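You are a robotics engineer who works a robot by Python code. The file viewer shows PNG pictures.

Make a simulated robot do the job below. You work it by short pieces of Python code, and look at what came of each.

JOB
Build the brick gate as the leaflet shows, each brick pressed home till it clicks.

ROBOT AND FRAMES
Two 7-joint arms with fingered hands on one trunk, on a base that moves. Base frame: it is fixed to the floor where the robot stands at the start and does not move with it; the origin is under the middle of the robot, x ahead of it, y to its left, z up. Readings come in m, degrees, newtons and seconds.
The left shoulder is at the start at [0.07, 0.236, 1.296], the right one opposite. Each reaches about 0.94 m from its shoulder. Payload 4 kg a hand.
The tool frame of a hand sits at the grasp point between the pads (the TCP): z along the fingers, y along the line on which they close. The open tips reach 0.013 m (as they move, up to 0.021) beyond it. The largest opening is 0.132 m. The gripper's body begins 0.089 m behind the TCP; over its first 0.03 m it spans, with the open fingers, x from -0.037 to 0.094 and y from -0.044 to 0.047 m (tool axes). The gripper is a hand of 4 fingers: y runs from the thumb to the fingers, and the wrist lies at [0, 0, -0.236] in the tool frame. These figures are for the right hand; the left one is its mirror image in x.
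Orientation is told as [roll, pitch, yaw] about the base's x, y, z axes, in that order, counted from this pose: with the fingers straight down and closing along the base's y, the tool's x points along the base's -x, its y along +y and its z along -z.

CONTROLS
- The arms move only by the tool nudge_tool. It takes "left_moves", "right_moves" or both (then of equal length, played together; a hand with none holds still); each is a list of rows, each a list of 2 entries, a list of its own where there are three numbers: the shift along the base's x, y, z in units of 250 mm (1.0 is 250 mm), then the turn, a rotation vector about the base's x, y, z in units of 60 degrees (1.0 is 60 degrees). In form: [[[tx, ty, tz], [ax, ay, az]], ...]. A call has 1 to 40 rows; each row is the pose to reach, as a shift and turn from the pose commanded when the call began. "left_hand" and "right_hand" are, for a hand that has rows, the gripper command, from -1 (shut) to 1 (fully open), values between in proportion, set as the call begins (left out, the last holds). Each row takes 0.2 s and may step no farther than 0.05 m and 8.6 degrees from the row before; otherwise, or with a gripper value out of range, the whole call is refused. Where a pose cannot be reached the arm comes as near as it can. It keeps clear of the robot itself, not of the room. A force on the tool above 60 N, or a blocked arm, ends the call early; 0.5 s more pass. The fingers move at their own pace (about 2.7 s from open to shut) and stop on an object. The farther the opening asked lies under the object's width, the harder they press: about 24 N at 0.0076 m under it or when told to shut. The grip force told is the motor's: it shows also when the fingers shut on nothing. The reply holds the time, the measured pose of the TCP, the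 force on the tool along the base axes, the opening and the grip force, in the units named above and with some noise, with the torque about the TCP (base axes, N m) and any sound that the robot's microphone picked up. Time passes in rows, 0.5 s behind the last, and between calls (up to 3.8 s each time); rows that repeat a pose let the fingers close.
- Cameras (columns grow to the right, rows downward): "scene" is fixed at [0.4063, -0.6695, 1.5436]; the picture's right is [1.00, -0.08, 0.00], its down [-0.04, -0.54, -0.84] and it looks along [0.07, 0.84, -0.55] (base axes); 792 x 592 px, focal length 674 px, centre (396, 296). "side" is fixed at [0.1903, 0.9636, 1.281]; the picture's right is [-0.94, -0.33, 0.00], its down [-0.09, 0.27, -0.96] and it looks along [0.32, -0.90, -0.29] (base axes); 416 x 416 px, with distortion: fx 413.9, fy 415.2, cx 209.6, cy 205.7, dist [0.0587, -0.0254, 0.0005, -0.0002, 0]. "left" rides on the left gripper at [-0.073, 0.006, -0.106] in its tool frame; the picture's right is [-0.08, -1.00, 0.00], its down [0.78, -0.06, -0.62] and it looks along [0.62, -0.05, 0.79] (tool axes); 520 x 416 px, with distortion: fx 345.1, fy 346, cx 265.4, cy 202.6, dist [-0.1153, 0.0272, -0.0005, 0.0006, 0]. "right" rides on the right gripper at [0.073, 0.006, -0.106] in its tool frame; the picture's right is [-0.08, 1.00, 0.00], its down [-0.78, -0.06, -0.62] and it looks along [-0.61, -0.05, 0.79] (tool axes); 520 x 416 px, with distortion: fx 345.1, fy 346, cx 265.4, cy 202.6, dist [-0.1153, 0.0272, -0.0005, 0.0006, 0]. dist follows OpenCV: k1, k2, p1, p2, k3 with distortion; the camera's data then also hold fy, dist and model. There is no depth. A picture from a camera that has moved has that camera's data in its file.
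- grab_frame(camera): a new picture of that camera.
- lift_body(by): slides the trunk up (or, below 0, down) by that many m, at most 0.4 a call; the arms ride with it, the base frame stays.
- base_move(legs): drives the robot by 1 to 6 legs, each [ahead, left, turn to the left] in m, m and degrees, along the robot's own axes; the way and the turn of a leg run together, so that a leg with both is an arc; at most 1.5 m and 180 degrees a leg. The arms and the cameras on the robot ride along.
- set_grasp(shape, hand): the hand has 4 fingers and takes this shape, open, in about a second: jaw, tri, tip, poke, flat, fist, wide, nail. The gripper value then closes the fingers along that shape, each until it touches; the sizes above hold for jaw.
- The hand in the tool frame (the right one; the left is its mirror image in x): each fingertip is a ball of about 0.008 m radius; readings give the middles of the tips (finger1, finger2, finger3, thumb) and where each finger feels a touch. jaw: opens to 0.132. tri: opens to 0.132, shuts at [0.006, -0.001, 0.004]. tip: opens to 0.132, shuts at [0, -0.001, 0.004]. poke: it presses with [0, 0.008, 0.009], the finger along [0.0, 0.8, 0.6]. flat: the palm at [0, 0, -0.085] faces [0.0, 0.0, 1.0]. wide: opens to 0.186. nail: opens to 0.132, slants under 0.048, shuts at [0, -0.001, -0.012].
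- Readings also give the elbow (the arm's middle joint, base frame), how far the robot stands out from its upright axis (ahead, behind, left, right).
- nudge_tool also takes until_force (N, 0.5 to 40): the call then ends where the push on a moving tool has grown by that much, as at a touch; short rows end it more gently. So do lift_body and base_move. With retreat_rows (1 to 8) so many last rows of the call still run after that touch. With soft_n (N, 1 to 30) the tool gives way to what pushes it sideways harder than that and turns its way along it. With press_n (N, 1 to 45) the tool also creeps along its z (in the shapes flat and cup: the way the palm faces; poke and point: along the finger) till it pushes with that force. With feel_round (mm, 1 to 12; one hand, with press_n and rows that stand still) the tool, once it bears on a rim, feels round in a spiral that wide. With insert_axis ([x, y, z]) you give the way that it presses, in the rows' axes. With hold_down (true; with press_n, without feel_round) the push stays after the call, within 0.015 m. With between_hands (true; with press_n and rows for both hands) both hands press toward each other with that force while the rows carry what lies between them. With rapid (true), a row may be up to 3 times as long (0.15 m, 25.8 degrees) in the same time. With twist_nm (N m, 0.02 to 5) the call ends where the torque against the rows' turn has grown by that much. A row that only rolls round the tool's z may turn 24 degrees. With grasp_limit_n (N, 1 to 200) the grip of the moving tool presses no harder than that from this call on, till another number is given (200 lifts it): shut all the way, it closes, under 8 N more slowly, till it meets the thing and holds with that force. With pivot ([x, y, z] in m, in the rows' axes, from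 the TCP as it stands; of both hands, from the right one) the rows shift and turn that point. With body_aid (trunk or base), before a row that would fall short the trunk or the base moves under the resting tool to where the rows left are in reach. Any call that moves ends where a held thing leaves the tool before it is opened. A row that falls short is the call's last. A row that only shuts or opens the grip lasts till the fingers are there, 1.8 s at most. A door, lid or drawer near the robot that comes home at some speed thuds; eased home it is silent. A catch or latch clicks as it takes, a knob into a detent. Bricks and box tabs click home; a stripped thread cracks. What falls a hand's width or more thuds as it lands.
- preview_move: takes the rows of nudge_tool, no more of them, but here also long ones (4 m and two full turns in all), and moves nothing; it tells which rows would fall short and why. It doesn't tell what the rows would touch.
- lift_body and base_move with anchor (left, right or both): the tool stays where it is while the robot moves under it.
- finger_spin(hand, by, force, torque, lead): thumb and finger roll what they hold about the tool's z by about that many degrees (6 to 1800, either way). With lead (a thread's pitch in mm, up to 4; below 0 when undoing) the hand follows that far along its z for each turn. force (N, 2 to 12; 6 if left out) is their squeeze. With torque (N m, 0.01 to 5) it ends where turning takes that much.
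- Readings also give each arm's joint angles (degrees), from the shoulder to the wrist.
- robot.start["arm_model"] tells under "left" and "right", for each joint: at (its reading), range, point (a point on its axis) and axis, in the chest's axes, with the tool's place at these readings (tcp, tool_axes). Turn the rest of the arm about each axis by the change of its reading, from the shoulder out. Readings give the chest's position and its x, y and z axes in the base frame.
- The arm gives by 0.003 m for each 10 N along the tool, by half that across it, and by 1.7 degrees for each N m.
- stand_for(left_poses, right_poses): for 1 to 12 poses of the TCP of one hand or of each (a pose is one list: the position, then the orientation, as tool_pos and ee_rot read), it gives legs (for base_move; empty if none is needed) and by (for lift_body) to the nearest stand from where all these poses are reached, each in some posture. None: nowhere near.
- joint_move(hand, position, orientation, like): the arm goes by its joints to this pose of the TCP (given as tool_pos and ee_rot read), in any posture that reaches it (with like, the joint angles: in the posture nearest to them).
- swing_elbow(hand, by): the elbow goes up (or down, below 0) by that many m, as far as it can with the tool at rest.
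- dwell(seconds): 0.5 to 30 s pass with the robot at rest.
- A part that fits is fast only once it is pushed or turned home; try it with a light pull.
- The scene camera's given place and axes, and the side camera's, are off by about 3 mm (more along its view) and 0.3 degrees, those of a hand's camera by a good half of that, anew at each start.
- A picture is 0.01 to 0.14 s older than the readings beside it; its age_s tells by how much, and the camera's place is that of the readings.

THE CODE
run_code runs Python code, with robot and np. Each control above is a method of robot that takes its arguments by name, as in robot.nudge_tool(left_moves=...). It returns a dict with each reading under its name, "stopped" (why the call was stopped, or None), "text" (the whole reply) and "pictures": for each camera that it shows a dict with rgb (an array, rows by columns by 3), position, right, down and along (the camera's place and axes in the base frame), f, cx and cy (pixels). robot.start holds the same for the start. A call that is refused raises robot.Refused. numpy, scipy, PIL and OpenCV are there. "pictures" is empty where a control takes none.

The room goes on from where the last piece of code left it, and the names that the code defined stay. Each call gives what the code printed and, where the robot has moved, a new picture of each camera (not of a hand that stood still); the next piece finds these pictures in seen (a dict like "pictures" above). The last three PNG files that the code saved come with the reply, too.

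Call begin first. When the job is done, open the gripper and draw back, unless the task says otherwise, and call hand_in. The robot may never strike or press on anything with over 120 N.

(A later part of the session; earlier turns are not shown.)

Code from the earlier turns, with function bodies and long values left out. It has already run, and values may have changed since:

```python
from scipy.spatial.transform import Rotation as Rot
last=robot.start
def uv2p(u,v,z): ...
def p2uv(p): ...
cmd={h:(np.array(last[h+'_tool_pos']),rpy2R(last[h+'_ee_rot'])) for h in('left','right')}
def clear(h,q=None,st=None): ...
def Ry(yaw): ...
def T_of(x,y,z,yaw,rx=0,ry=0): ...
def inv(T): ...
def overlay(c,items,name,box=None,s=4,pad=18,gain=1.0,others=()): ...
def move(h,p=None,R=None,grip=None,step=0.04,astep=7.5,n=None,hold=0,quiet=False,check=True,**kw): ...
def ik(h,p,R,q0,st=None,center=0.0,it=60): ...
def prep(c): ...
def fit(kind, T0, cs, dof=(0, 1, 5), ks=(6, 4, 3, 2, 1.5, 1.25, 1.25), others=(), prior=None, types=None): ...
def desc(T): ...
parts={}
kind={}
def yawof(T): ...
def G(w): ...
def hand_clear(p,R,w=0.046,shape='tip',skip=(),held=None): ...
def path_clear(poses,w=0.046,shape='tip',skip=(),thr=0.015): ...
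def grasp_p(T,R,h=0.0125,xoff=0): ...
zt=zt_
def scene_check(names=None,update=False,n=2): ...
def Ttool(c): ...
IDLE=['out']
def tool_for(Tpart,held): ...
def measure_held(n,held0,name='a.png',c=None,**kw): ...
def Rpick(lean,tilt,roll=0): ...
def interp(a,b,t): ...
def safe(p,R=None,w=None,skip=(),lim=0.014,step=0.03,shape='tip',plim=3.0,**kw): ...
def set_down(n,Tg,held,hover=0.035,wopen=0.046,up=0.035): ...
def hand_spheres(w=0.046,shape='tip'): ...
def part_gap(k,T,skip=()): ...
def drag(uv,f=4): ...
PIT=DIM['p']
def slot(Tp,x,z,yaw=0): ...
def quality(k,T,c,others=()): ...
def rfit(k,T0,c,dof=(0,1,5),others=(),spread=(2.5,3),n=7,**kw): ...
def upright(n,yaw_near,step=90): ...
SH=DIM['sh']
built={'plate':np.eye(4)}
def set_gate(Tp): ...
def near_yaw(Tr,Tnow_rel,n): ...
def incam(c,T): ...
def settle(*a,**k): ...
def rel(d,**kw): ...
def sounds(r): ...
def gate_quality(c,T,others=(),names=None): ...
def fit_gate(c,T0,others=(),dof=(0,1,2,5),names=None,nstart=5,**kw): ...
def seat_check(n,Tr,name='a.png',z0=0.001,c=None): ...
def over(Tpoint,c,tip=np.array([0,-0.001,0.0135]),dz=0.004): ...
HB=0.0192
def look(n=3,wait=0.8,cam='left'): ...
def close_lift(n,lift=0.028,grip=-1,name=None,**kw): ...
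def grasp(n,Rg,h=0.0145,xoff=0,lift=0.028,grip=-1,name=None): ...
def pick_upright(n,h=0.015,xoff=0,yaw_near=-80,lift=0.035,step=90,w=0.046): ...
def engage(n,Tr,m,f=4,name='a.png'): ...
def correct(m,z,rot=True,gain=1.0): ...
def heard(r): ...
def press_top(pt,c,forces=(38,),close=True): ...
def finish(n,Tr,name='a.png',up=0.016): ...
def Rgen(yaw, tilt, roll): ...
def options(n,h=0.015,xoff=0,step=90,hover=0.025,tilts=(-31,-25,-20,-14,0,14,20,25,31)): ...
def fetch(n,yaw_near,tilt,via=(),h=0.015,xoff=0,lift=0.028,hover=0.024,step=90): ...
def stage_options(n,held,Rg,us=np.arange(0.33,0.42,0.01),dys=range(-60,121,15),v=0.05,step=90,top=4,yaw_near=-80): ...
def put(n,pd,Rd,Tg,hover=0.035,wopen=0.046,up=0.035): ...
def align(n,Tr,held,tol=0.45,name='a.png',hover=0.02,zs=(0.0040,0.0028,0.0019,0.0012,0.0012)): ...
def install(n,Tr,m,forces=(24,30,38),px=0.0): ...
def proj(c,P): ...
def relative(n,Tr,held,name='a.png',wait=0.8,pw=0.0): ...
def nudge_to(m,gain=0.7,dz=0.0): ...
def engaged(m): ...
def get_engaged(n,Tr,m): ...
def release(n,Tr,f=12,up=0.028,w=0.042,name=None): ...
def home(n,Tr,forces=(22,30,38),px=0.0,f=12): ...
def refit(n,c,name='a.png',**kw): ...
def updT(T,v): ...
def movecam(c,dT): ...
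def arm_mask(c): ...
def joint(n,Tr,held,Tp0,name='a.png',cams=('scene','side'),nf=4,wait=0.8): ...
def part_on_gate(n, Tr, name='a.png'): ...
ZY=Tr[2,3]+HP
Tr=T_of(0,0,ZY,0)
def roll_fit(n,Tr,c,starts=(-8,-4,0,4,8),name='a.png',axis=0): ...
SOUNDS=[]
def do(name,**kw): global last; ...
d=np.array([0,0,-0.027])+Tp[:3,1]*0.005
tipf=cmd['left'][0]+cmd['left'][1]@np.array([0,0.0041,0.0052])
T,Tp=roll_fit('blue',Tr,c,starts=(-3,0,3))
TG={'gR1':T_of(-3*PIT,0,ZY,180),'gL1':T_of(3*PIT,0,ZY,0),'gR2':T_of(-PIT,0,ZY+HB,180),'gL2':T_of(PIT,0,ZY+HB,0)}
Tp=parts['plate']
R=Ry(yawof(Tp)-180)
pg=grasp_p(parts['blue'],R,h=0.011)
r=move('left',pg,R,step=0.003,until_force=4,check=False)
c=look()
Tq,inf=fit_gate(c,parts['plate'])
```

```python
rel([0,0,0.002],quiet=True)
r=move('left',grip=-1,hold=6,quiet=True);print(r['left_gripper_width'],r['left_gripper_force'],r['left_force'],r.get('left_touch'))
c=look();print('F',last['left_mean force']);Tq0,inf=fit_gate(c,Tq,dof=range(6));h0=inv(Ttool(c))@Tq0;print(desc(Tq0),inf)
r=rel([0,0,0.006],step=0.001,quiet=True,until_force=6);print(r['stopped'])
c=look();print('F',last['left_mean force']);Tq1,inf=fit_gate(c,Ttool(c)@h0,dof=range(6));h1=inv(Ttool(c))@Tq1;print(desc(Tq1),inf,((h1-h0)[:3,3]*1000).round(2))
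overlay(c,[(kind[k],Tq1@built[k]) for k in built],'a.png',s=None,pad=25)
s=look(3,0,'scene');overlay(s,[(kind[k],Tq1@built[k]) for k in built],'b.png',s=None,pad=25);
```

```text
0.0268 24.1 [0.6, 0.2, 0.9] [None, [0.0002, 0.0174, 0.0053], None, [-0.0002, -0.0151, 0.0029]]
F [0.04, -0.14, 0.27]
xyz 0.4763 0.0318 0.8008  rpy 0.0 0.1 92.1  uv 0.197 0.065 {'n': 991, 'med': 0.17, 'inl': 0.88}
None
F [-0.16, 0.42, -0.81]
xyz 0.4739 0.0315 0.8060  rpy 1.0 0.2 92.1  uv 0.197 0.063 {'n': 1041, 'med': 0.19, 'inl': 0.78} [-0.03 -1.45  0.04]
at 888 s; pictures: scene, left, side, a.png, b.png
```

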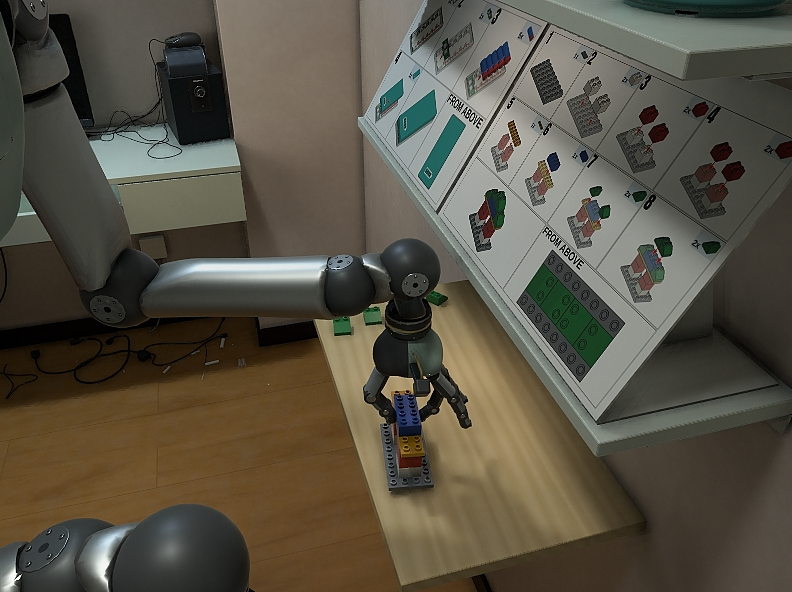

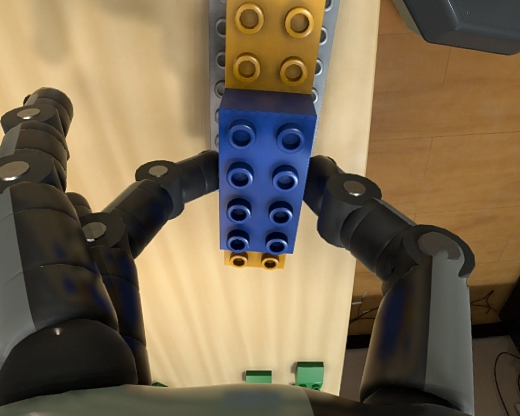

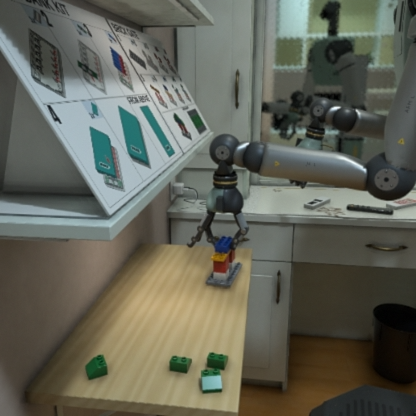

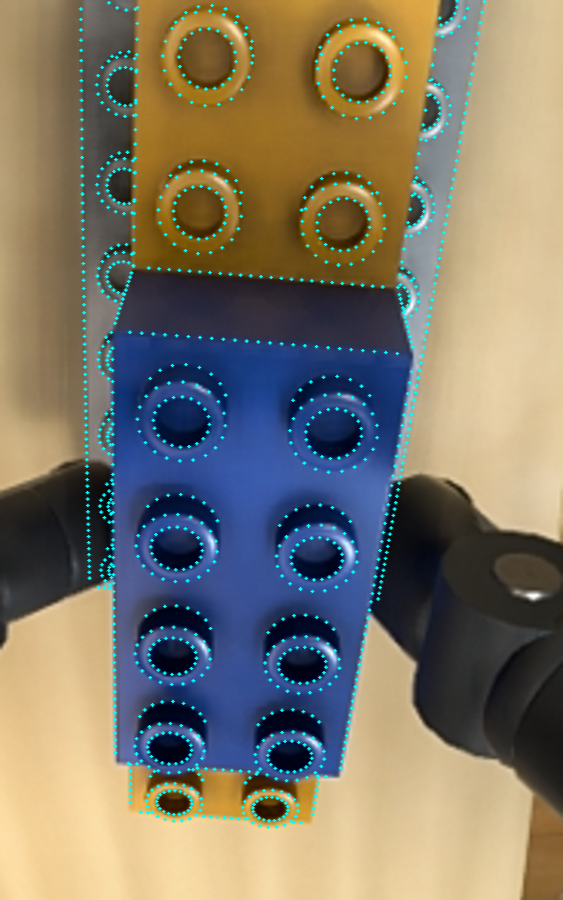

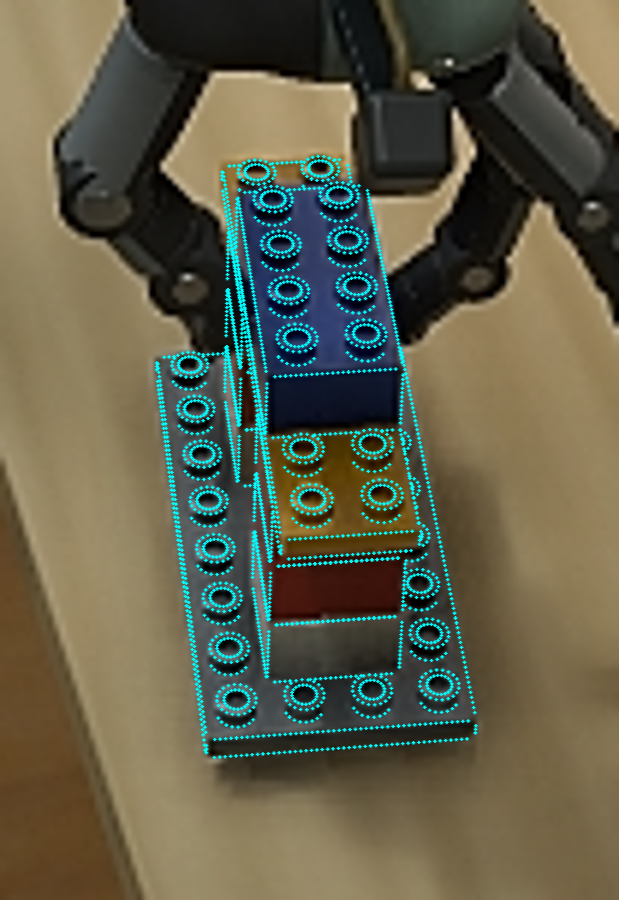

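```python
vdir=uv2p(0,1,0)-uv2p(0,0,0);print(vdir)
r=rel(-vdir*0.0125,step=0.002,quiet=True,until_force=4);print(r['stopped'])
r=rel([0,0,-0.010],step=0.0008,quiet=True,until_force=3);print(r['stopped'],r['left_force'])
c=look();Tq1,inf=fit_gate(c,Ttool(c)@h1,dof=range(6));print(desc(Tq1),inf,last['left_mean force'])
r=move('left',grip=G(0.046),hold=5,quiet=True);print(r['left_gripper_width'],r['left_force'])
rel([0,0,0.036],step=0.006,quiet=True)
c=look();T0=T_of(*Tq1[:2,3],zt,yawof(Tq1));Tq,inf=fit_gate(c,T0);print(desc(Tq),inf);Tq[2,3]=zt;set_gate(Tq)
overlay(c,[(kind[k],Tq@built[k]) for k in built],'a.png',s=None,pad=25);
for n in ('g4','g3','g1','g2'): print(n,desc(parts[n]))
```

```text
[0.9803 0.1977 0.    ]
None
stopped in row 12 (left hand): the force on the tool changed by as much as was asked; the commanded pose now lies on the row's line, as far along as the tool got [-0.8, 1.1, 1.0]
xyz 0.4616 0.0291 0.8009  rpy 0.9 0.1 92.2  uv 0.197 0.051 {'n': 1115, 'med': 0.15, 'inl': 0.87} [0.27, -0.03, 0.5]
0.0467 [0.4, -0.6, 0.2]
xyz 0.4626 0.0302 0.7990  rpy 0.0 0.0 92.1  uv 0.198 0.052 {'n': 1332, 'med': 0.16, 'inl': 0.89}
g4 xyz 0.3835 0.3609 0.7995  rpy 0.0 0.0 -86.1  uv 0.538 0.040
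g3 xyz 0.4416 0.3902 0.7995  rpy 0.0 0.0 -83.6  uv 0.555 0.102
g1 xyz 0.3767 0.4187 0.7995  rpy 0.0 0.0 115.8  uv 0.596 0.044
g2 xyz 0.5715 0.4490 0.7995  rpy 0.0 0.0 45.3  uv 0.587 0.241
at 899 s; pictures: scene, left, side, a.png
```

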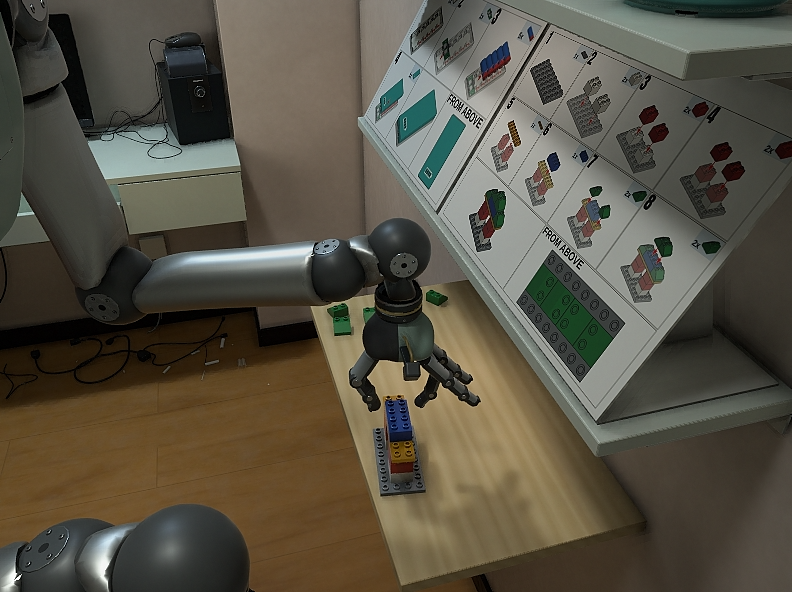

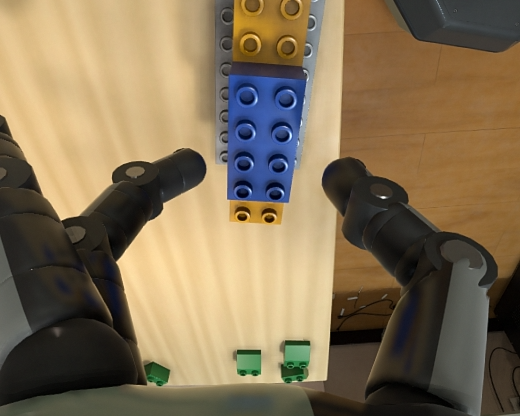

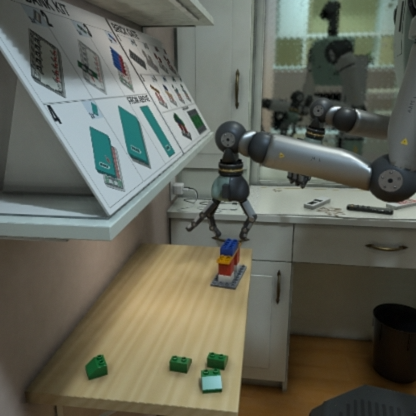

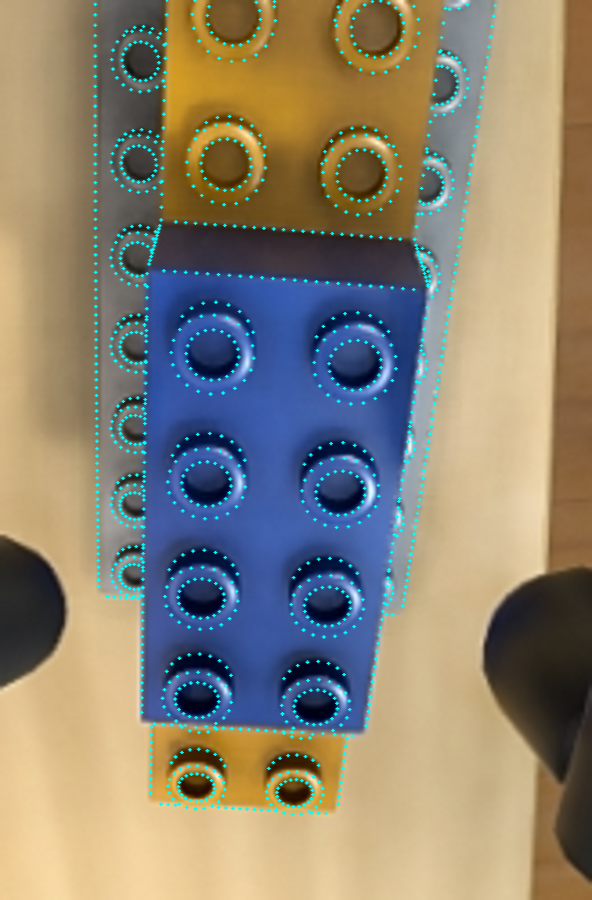

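```python
IDLE[0]='in'
q0=last['left_joint angles']
for k,T_ in TG.items():
    Tq=parts['plate'];R=Ry(yawof(Tq)-180);p=grasp_p(Tq@T_,R,h=0.0135,xoff=-0.005)
    q,e,mg=ik('left',p,R,q0);print(k,q.round(),round(e,4),round(mg),clear('left',q),{a:round(b*1000) for a,b in hand_clear(p,R).items() if b<0.035})
for n in ('g4','g1','g3','g2'):
    print(n);options(n,h=0.0135,xoff=-0.005,step=180)
```

```text
gR1 [   5.    1.  -16.   94.   16. -100.    1.] 0.0 15 {'j6': 0.043, 'j5': 0.11, 'fore': 0.133, 'body': 0.044, 'cam': 0.126} {'r3': 28, 'r4': 12, 'yel': 9, 'blue': 10}
gL1 [   3.    2.   -4.   96.   15. -100.  -10.] 0.0 15 {'j6': 0.029, 'j5': 0.098, 'fore': 0.122, 'body': 0.031, 'cam': 0.117} {'r2': 28, 'r1': 12, 'yel': 9, 'blue': 10, 'shelf': 29}
gR2 [   5.    2.  -12.   98.   16. -103.   -2.] 0.0 12 {'j6': 0.039, 'j5': 0.105, 'fore': 0.128, 'body': 0.034, 'cam': 0.108} {'r4': 29, 'yel': 23, 'blue': 9}
gL2 [   4.    3.   -9.   99.   15. -103.   -5.] 0.0 12 {'j6': 0.035, 'j5': 0.102, 'fore': 0.125, 'body': 0.03, 'cam': 0.106} {'r1': 29, 'yel': 23, 'blue': 9}
g4
g1
   -244 -31 shelf 74 table 0 g3 20 ik 0.11 0 0.089
   -244 -25 shelf 62 table 2 g3 20 ik 0.0 1 0.076
   -244 -20 shelf 56 table 2 g3 19 ik 0.0 15 0.07
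   -244 -14 shelf 52 table 3 g3 19 ik 0.0 11 0.064
   -244 0 shelf 46 table 5 g3 19 ik 0.0 14 0.057
   -244 14 shelf 26 table 3 g3 16 ik 0.0 18 0.042
   -244 20 shelf 23 table 2 g3 14 ik 0.0 20 0.031
   -244 25 shelf 24 table 2 g3 12 ik 0.0 22 0.023
   -244 31 shelf 31 table 0 g3 9 ik 0.0 24 0.019
   -64 -25 shelf 52 table 2 g3 2 ik 0.0 35 0.068
   -64 -20 shelf 49 table 2 g3 3 ik 0.0 35 0.063
   -64 -14 shelf 47 table 3 g3 5 ik 0.0 35 0.06
   -64 0 shelf 48 table 5 g3 9 ik 0.0 32 0.058
   -64 14 shelf 74 table 3 g3 11 ik 0.0 31 0.084
   -64 20 shelf 86 table 2 g3 12 ik 0.0 30 0.097
   -64 25 shelf 97 table 2 g3 13 ik 0.0 31 0.108
   -64 31 shelf 106 table 0 g3 15 ik 0.0 27 0.118
g3
g2
   45 31 shelf 22 table 0 g2 42 ik 0.0 37 0.031
   -135 -31 shelf 22 table 0 wall 35 ik 0.0 46 0.047
   -135 31 shelf 22 table 0 wall 13 ik 0.201 0 -0.001
at 899 s; pictures: none, as the robot has not moved
```

```python
def opt2(n,yaws,tilts=(-25,-14,0,14,25),rolls=(0,5,10),w=0.042,h=0.0135,xoff=-0.005,skip=()):
    for yaw in yaws:
        for tilt in tilts:
            for roll in rolls:
                R=Rgen(yaw,tilt,roll);p=grasp_p(parts[n],R,h=h,xoff=xoff);o=[]
                IDLE[0]='in';a=hand_clear(p,R,w=w,skip=(n,))
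                for k in skip: a.pop(k)
                q,e,mg=ik('left',p,R,[10,5,-15,85,0,-80,np.clip(yaw+100,-160,160)],center=0.3)
                print(n,round(yaw),tilt,roll,{k:round(b*1000) for k,b in a.items() if b<0.03 and k!=n},'ik',round(e,3),round(mg),min(clear('left',q).values()))
y=yawof(parts['g4']);opt2('g4',(y,y-180),tilts=(-14,0,14))
y=yawof(parts['g3']);opt2('g3',(y,),tilts=(-25,0,25,31),rolls=(0,5))
```

```text
g4 -86 -14 0 {'g3': -8, 'g1': 28, 'table': -1} ik 0.0 35 0.073
g4 -86 -14 5 {'g3': -6, 'g1': 28, 'table': 6} ik 0.0 39 0.091
g4 -86 -14 10 {'g3': 0, 'g1': 28, 'table': 13} ik 0.0 39 0.11
g4 -86 0 0 {'g3': -10, 'g1': 28, 'table': 5} ik 0.0 29 0.063
g4 -86 0 5 {'g3': -8, 'g1': 28, 'table': 12} ik 0.0 32 0.082
g4 -86 0 10 {'g3': -5, 'g1': 28, 'table': 14} ik 0.0 32 0.101
g4 -86 14 0 {'g3': -12, 'g1': 28, 'table': -1} ik 0.0 22 0.061
g4 -86 14 5 {'g3': -9, 'g1': 28, 'table': 6} ik 0.0 25 0.078
g4 -86 14 10 {'g3': -8, 'g1': 28, 'table': 13} ik 0.0 27 0.097
g4 -266 -14 0 {'g3': -3, 'g1': 29, 'table': -1} ik 0.0 12 0.033
g4 -266 -14 5 {'g3': -6, 'g1': 29, 'table': 6} ik 0.0 6 0.026
g4 -266 -14 10 {'g3': -10, 'g1': 29, 'table': 13} ik 0.0 10 0.034
g4 -266 0 0 {'g3': -2, 'g1': 29, 'table': 5} ik 0.0 18 0.042
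g4 -266 0 5 {'g3': -4, 'g1': 29, 'table': 12} ik 0.0 10 0.022
g4 -266 0 10 {'g3': -7, 'g1': 29, 'table': 14} ik 0.0 5 0.012
g4 -266 14 0 {'g3': 0, 'g1': 28, 'table': -1} ik 0.0 20 0.052
g4 -266 14 5 {'g3': -1, 'g1': 28, 'table': 6} ik 0.0 13 0.034
g4 -266 14 10 {'g3': -2, 'g1': 28, 'table': 13} ik 0.0 10 0.025
g3 -84 -25 0 {'g2': 21, 'g4': -2, 'g1': 14, 'table': -5} ik 0.0 38 0.043
g3 -84 -25 5 {'g2': 28, 'g4': -5, 'g1': 14, 'table': 2} ik 0.0 42 0.053
g3 -84 0 0 {'g2': 13, 'g4': 5, 'g1': 11, 'table': 5, 'shelf': 19} ik 0.0 35 0.019
g3 -84 0 5 {'g2': 18, 'g4': 3, 'g1': 9, 'table': 12} ik 0.0 39 0.031
g3 -84 25 0 {'g2': 10, 'g4': 8, 'g1': 3, 'table': -5} ik 0.0 15 0.031
g3 -84 25 5 {'g2': 11, 'g4': 8, 'g1': 1, 'table': 2} ik 0.0 24 0.044
g3 -84 31 0 {'g2': 10, 'g4': 9, 'g1': 1, 'table': -7} ik 0.025 0 0.045
g3 -84 31 5 {'g2': 10, 'g4': 9, 'g1': -1, 'table': 0} ik 0.014 20 0.056
at 899 s; pictures: none, as the robot has not moved
```

```python
IDLE[0]='out'
safe(uv2p(0.33,0.045,0.925),Ry(-80))
Rg=upright('g1',-70,180);pg=grasp_p(parts['g1'],Rg,h=0.0135,xoff=-0.005)
safe(uv2p(0.50,0.035,0.90),Ry(-72))
c=look()
for n in ('g4','g3','g1'): refit(n,c,name=None)
overlay(c,[(kind[n],parts[n]) for n in ('g4','g3','g1')],'a.png',s=None,pad=25);
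```

```text
at [0.3305 0.0468 0.9251] q [   0.    4.    8.  105.   16. -107.  -14.] clear 0.038 body {}
at [0.5002 0.0356 0.8972] q [   4.    5.   33.   95.   14. -101.  -30.] clear 0.053 body {}
g4 xyz 0.3839 0.3620 0.7976  rpy 0.0 0.0 -86.3  uv 0.539 0.040 moved [ 0.4  1.  -2. ] -0.2 {'n': 276, 'med': 0.14, 'inl': 0.87}
g3 xyz 0.4422 0.3912 0.7980  rpy 0.0 0.0 -83.8  uv 0.556 0.103 moved [ 0.6  1.  -1.5] -0.2 {'n': 80, 'med': 0.17, 'inl': 0.94}
g1 xyz 0.3761 0.4194 0.7980  rpy 0.0 0.0 116.0  uv 0.596 0.044 moved [-0.6  0.6 -1.6] 0.2 {'n': 265, 'med': 0.12, 'inl': 0.93}
at 905 s; pictures: scene, left, side, a.png
```

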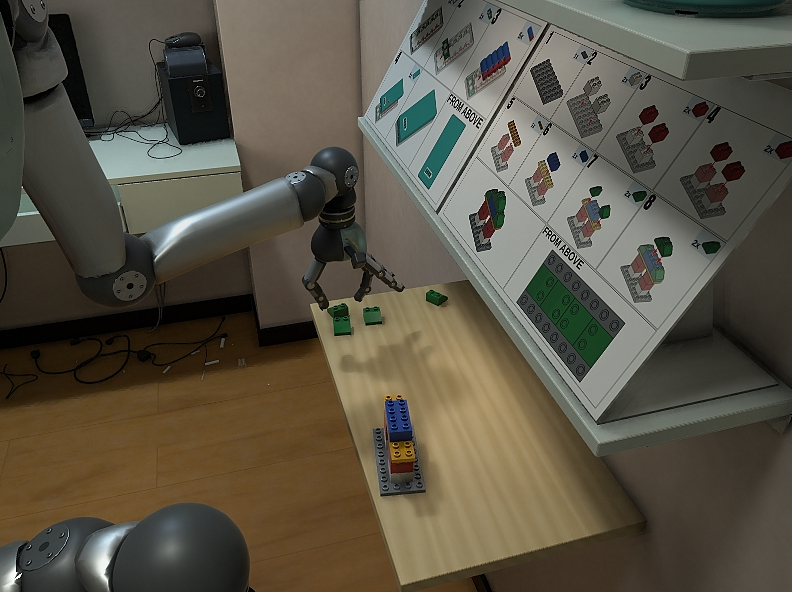

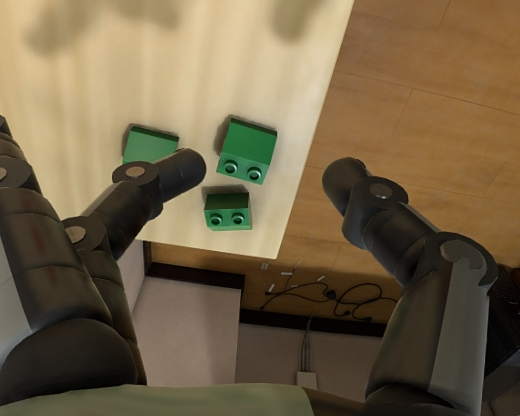

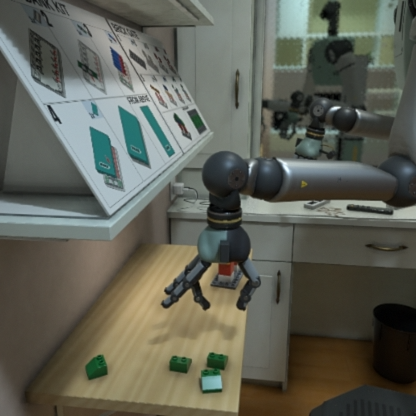

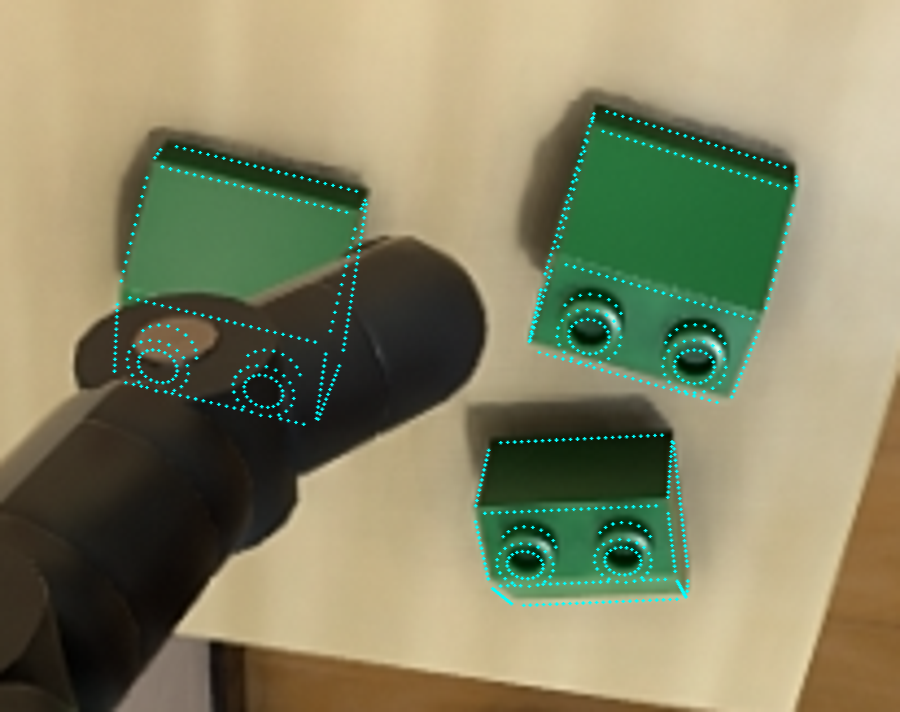

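```python
held=pick_upright('g1',h=0.0125,xoff=-0.005,yaw_near=-70,step=180,w=0.044)
c=look();h_,c=measure_held('g1',held,'a.png',c=c)
```

```text
at [0.5922 0.0443 0.8585] q [ 11.  11.  43.  77.  14. -92. -33.] clear 0.046 j6 {}
g1 xyz 0.3756 0.4204 0.7980  rpy 0.0 0.0 115.8  uv 0.598 0.044 moved [-0.5  1.1 -1.5] -0.3 {'n': 260, 'med': 0.18, 'inl': 0.83}
grasp clearance {'g3': 9.3, 'table': 4.0}
w 0.0292 gf 23.3 F [0.4, 0.8, 0.5] [None, [-0.0002, 0.0165, 0.0043], None, [0.0001, -0.015, 0.0032]]
held g1 xyz 0.3750 0.4183 0.8348  rpy 1.0 -0.1 115.8  uv 0.596 0.043 {'n': 224, 'med': 0.13, 'inl': 0.94} in tool [ 5.8  0.7 18.5] change [ 0.8 -0.3  2. ] [ 1.  -0.2  0.2]
held g1 xyz 0.3751 0.4183 0.8349  rpy 1.0 -0.1 115.8  uv 0.596 0.043 {'n': 224, 'med': 0.13, 'inl': 0.94} in tool [ 5.8  0.7 18.5] change [ 0. -0.  0.] [0. 0. 0.]
at 919 s; pictures: scene, left, side, a.png
```

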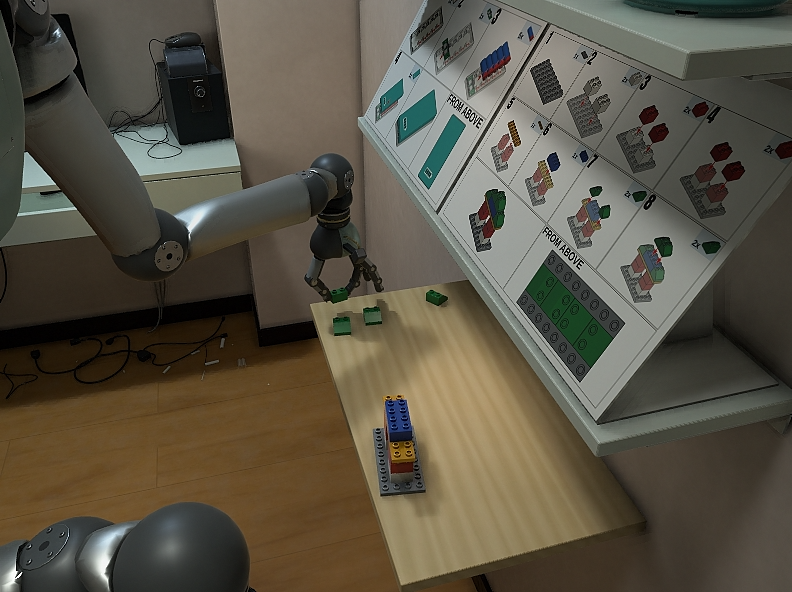

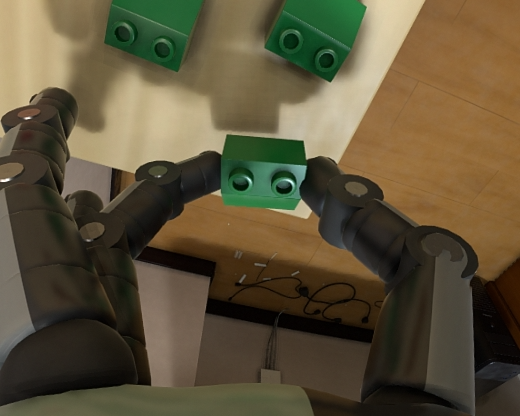

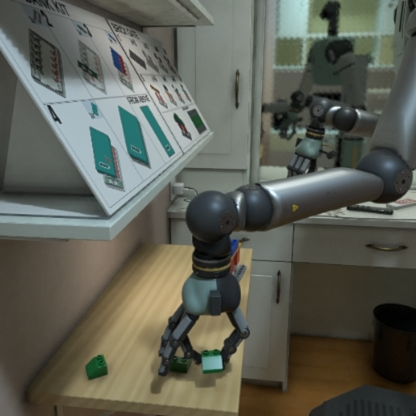

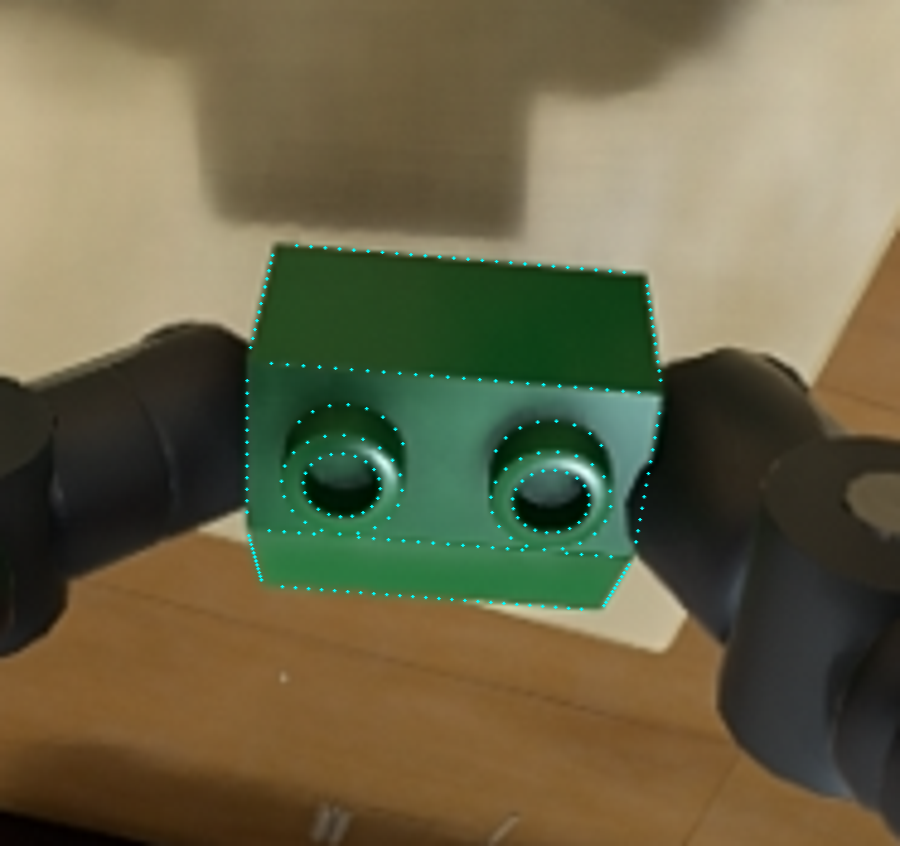

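```python
n='g1';Tr=TG['gL1'];held=h_
IDLE[0]='in'
safe(cmd['left'][0]+[0,0,0.03])
Trb=Tr@T_of(0.004,0,0,0)
pd,Rd=tool_for(parts['plate']@Trb,held);print(p2uv(pd))
safe(uv2p(0.36,0.045,pd[2]+0.02),Rd)
m=align(n,Trb,held,'a.png' and 0.6,zs=(0.0045,0.003))
```

```text
at [0.5913 0.044  0.882 ] q [ 10.  11.  42.  82.  14. -96. -32.] clear 0.045 j6 {}
[0.2433 0.0582 0.8875]
at [0.361  0.0445 0.9069] q [  -0.    2.   14.  103.   10. -103.  -23.] clear 0.042 body {}
seat clearance {'r1': 14.4, 'yel': 9.8, 'blue': 10.8}
at [0.2443 0.0587 0.9082] q [   3.    4.   -5.  101.   16. -103.  -10.] clear 0.029 body {'blue': 11.1}
off mm [ 1.17  0.75 11.34] deg [ 0.2  0.1 -0. ] | in-hand [-0.1  0.  -0.2] 0.93 | gate [0.1973 0.0532 0.8   ] 92.2 0.83 F [0.37, -0.02, -0.03]
  asked (plate axes) [-1.08 -0.62 -2.65] [0.2, -0.9, -0.1] None
off mm [ 0.37 -0.37  9.22] deg [-0.2 -0.   0. ] | in-hand [ 0.3 -0.   0.3] 0.81 | gate [0.1975 0.0506 0.8005] 92.2 0.82 F [0.07, -0.08, -0.13]
  asked (plate axes) [-0.24  0.24 -2.01] [-0.1, 0.5, 0.3] None
off mm [ 0.22 -0.28  6.96] deg [-0.4  0.   0.1] | in-hand [-0.2 -0.  -0.2] 0.91 | gate [0.1972 0.0515 0.8004] 92.2 0.88 F [0.03, 0.15, 0.15]
at 932 s; pictures: scene, left, side, a.png
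```

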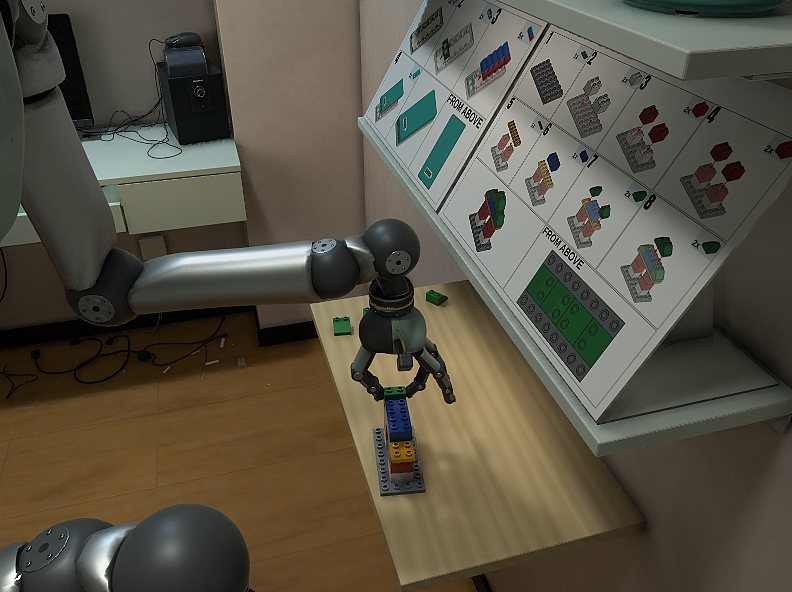

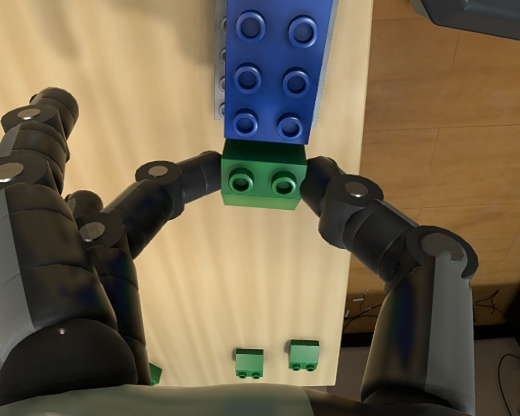

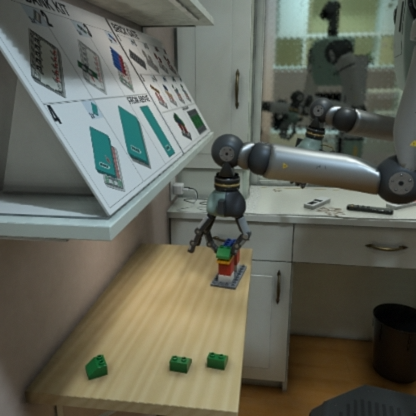

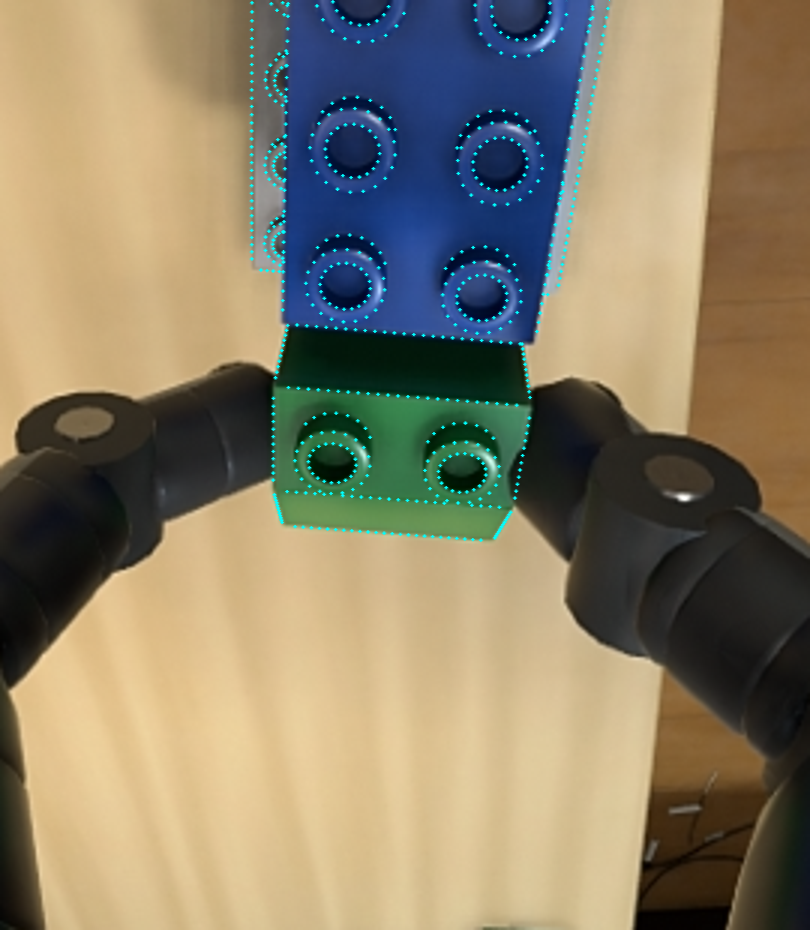

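```python
def relative(n,Tr,held,name='a.png',wait=0.8,pw=0.0):
    c=look(3,wait);Th0=Ttool(c)@held
    Tp,inf2=fit_gate(c,parts['plate'],[(kind[n],Th0)]);oth=[(kind[k],Tp@built[k]) for k in built]
    Th,inf=fit(kind[n],Th0,[c],dof=range(6),ks=(5,4,3,2,1.5,1.25,1.25),others=oth)
    Th2,inf_=fit(kind[n],Th0,[c],dof=range(6),ks=(1.5,1.25,1.25),others=oth)
    if quality(kind[n],Th2,c,oth)>=0.97*quality(kind[n],Th,c,oth): Th,inf=Th2,inf_
    Tp,inf2=fit_gate(c,Tp,[(kind[n],Th)]);Tt=Tp@near_yaw(Tr,inv(Tp)@Th,n)
    Ep=Tp[:3,:3].T@(Th[:3,3]-Tt[:3,3])*1000;ang=np.degrees(Rot.from_matrix(Tp[:3,:3].T@Th[:3,:3]@Tt[:3,:3].T@Tp[:3,:3]).as_rotvec())
    h=inv(Ttool(c))@Th
    print('off mm',Ep.round(2),'deg',ang.round(1),'| in-hand',((h-held)[:3,3]*1000).round(1),inf['inl'],'| gate',p2uv(Tp[:3,3]).round(4),round(yawof(Tp),1),inf2['inl'],'F',last.get('left_mean force'))
    if name: overlay(c,[(kind[n],Th)]+[(kind[m],Tp@built[m]) for m in built],name,s=3,box=(130,30,400,340))
    Tp2=Tp.copy();Tp2[2,3]=zt;set_gate(Tp2)
    return dict(c=c,Th=Th,Tt=Tt,Tp=Tp,held=h,off=Ep,ang=ang)
def slide_in(n,Tr,m,offs=((0.0012,0.0022),(0.0002,0.0015))):
    for dx,z in offs:
        m['Tt']=m['Tp']@Tr@T_of(dx,0,0,0)
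        correct(m,SH+z,rot='yaw' if abs(m['ang'][2])>0.3 else False,gain=0.9 if dx>0.001 else 0.75)
        m=relative(n,Tr,m['held'],None)
    overlay(m['c'],[(kind[n],m['Th'])]+[(kind[k],m['Tp']@built[k]) for k in built],'a.png',s=3,box=(130,30,400,340))
    return m
m=slide_in(n,Tr,m)
```

```text
asked (plate axes) [-2.72  0.25 -0.55] [0.5, 0.0, -0.3] None
off mm [ 2.01 -1.    6.26] deg [-0.3  0.2  0.1] | in-hand [-0.  0. -0.] 0.91 | gate [0.1973 0.0518 0.7997] 92.2 0.83 F [-0.13, -0.24, -0.2]
  asked (plate axes) [-1.36  0.75 -0.56] [-0.5, -0.9, 0.4] None
off mm [ 0.78 -0.33  4.96] deg [-0.3  0.1  0.1] | in-hand [-0. -0. -0.] 0.91 | gate [0.1976 0.0517 0.799 ] 92.2 0.83 F [-0.23, 0.3, -0.17]
at 936 s; pictures: scene, left, side, a.png
```

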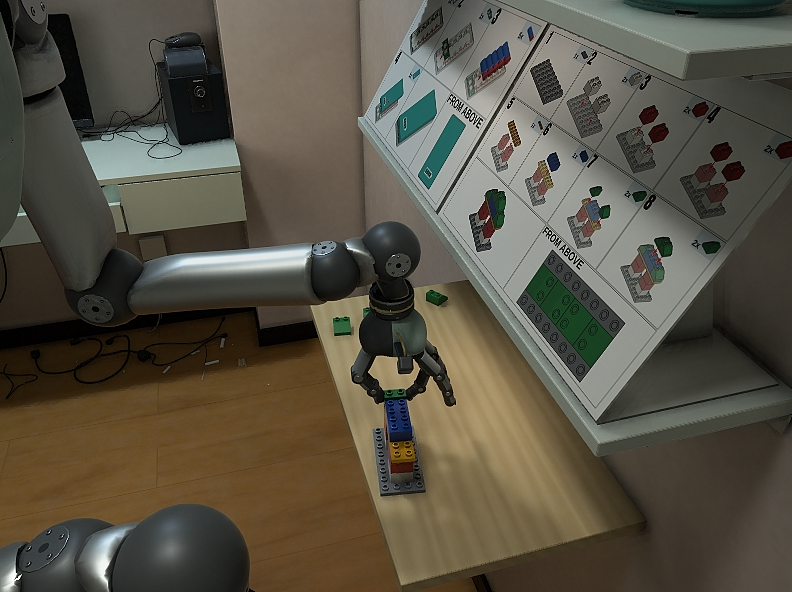

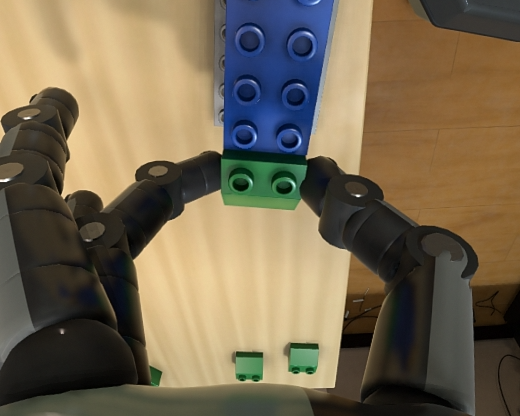

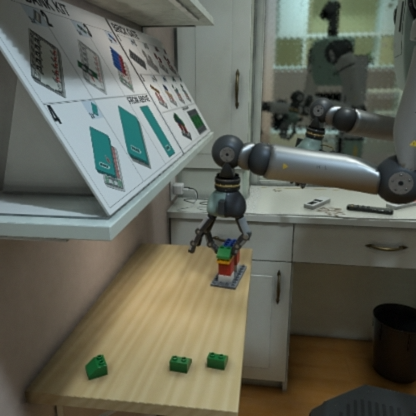

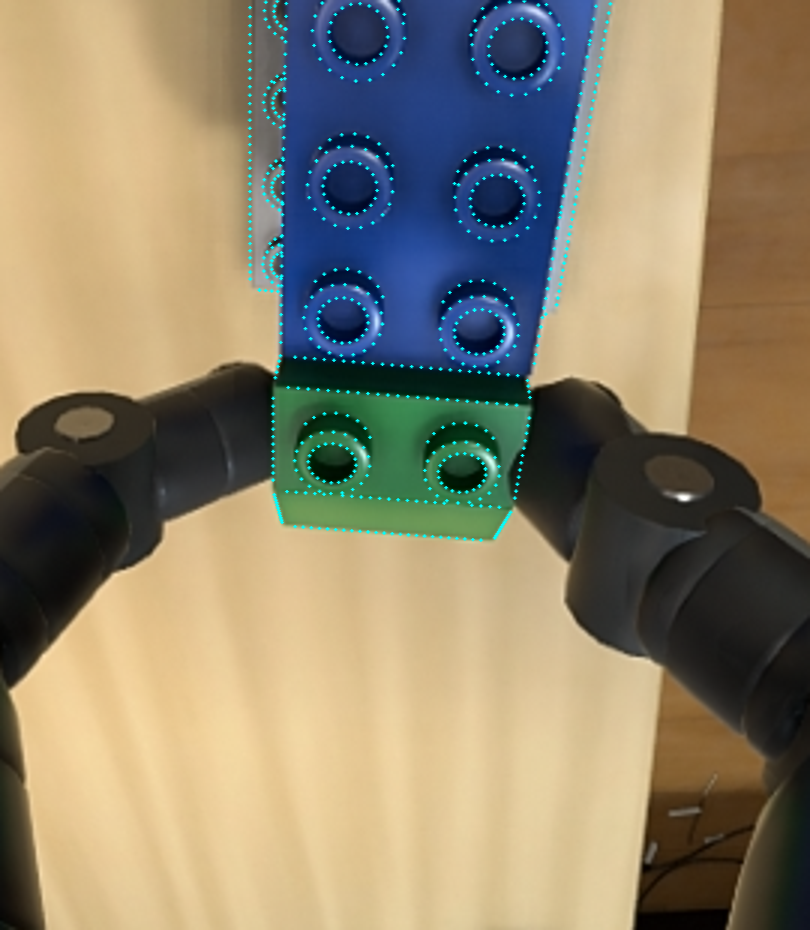

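```python
nudge_to(m,0.8,0.0);m=relative(n,Tr,m['held'],None)
m=get_engaged(n,Tr,m);print(engaged(m))
```

```text
shift [-0.63  0.26] 0.0 None
off mm [ 0.06 -0.14  5.21] deg [-0.4  0.1  0.1] | in-hand [ 0. -0. -0.] 0.91 | gate [0.1966 0.0513 0.8004] 92.3 0.87 F [0.09, -0.06, -0.13]
  down: stop True [-0.5, -0.7, 0.1] []
off mm [ 0.52 -0.21  2.7 ] deg [-0.3 -0.9 -0.1] | in-hand [ 0.2  0.  -0.3] 0.94 | gate [0.1967 0.0497 0.8008] 92.5 0.83 F [0.67, -0.4, 1.02]
True
at 941 s; pictures: scene, side, b.png
```

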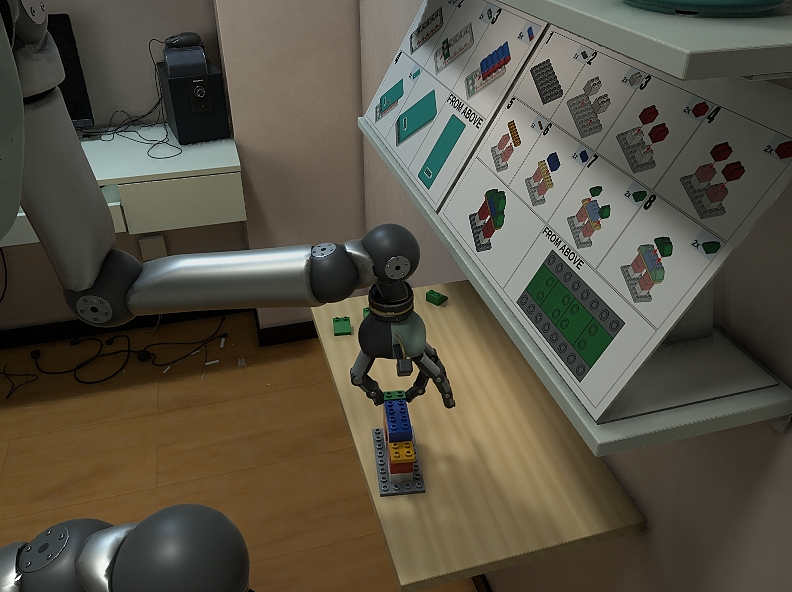

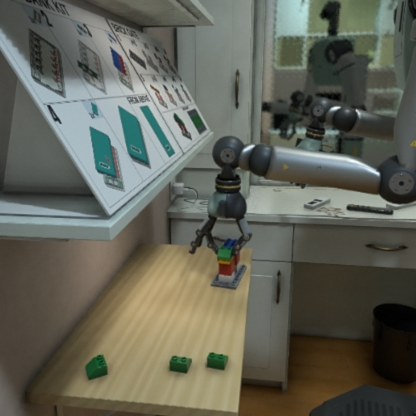

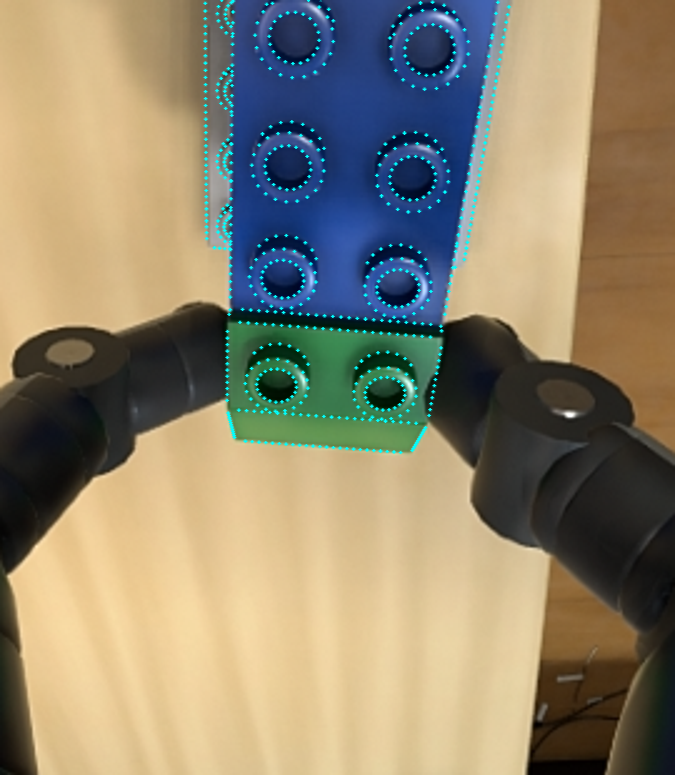

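```python
def pinch_press(n,Tr,m,f=14,depth=0.014):
    k=len(SOUNDS)
    r=rel(np.array([0,0,-depth])+m['Tp'][:3,1]*depth*0.1,step=0.0007,until_force=f,quiet=True);print('press',f,bool(r['stopped']),r['left_force'],r['left_gripper_width'])
    m=relative(n,Tr,m['held'],'a.png');m['click']=SOUNDS[k:]
    return m
m=pinch_press(n,Tr,m,14)
```

```text
press 14 True [1.6, -0.2, 4.9] 0.0298
off mm [ 0.58 -0.19  0.08] deg [-0.4 -1.4 -0. ] | in-hand [ 0.3 -0.1 -0.2] 0.91 | gate [0.1969 0.0493 0.8001] 92.2 0.83 F [0.71, 0.37, 3.23]
at 945 s; pictures: scene, left, side, a.png
```

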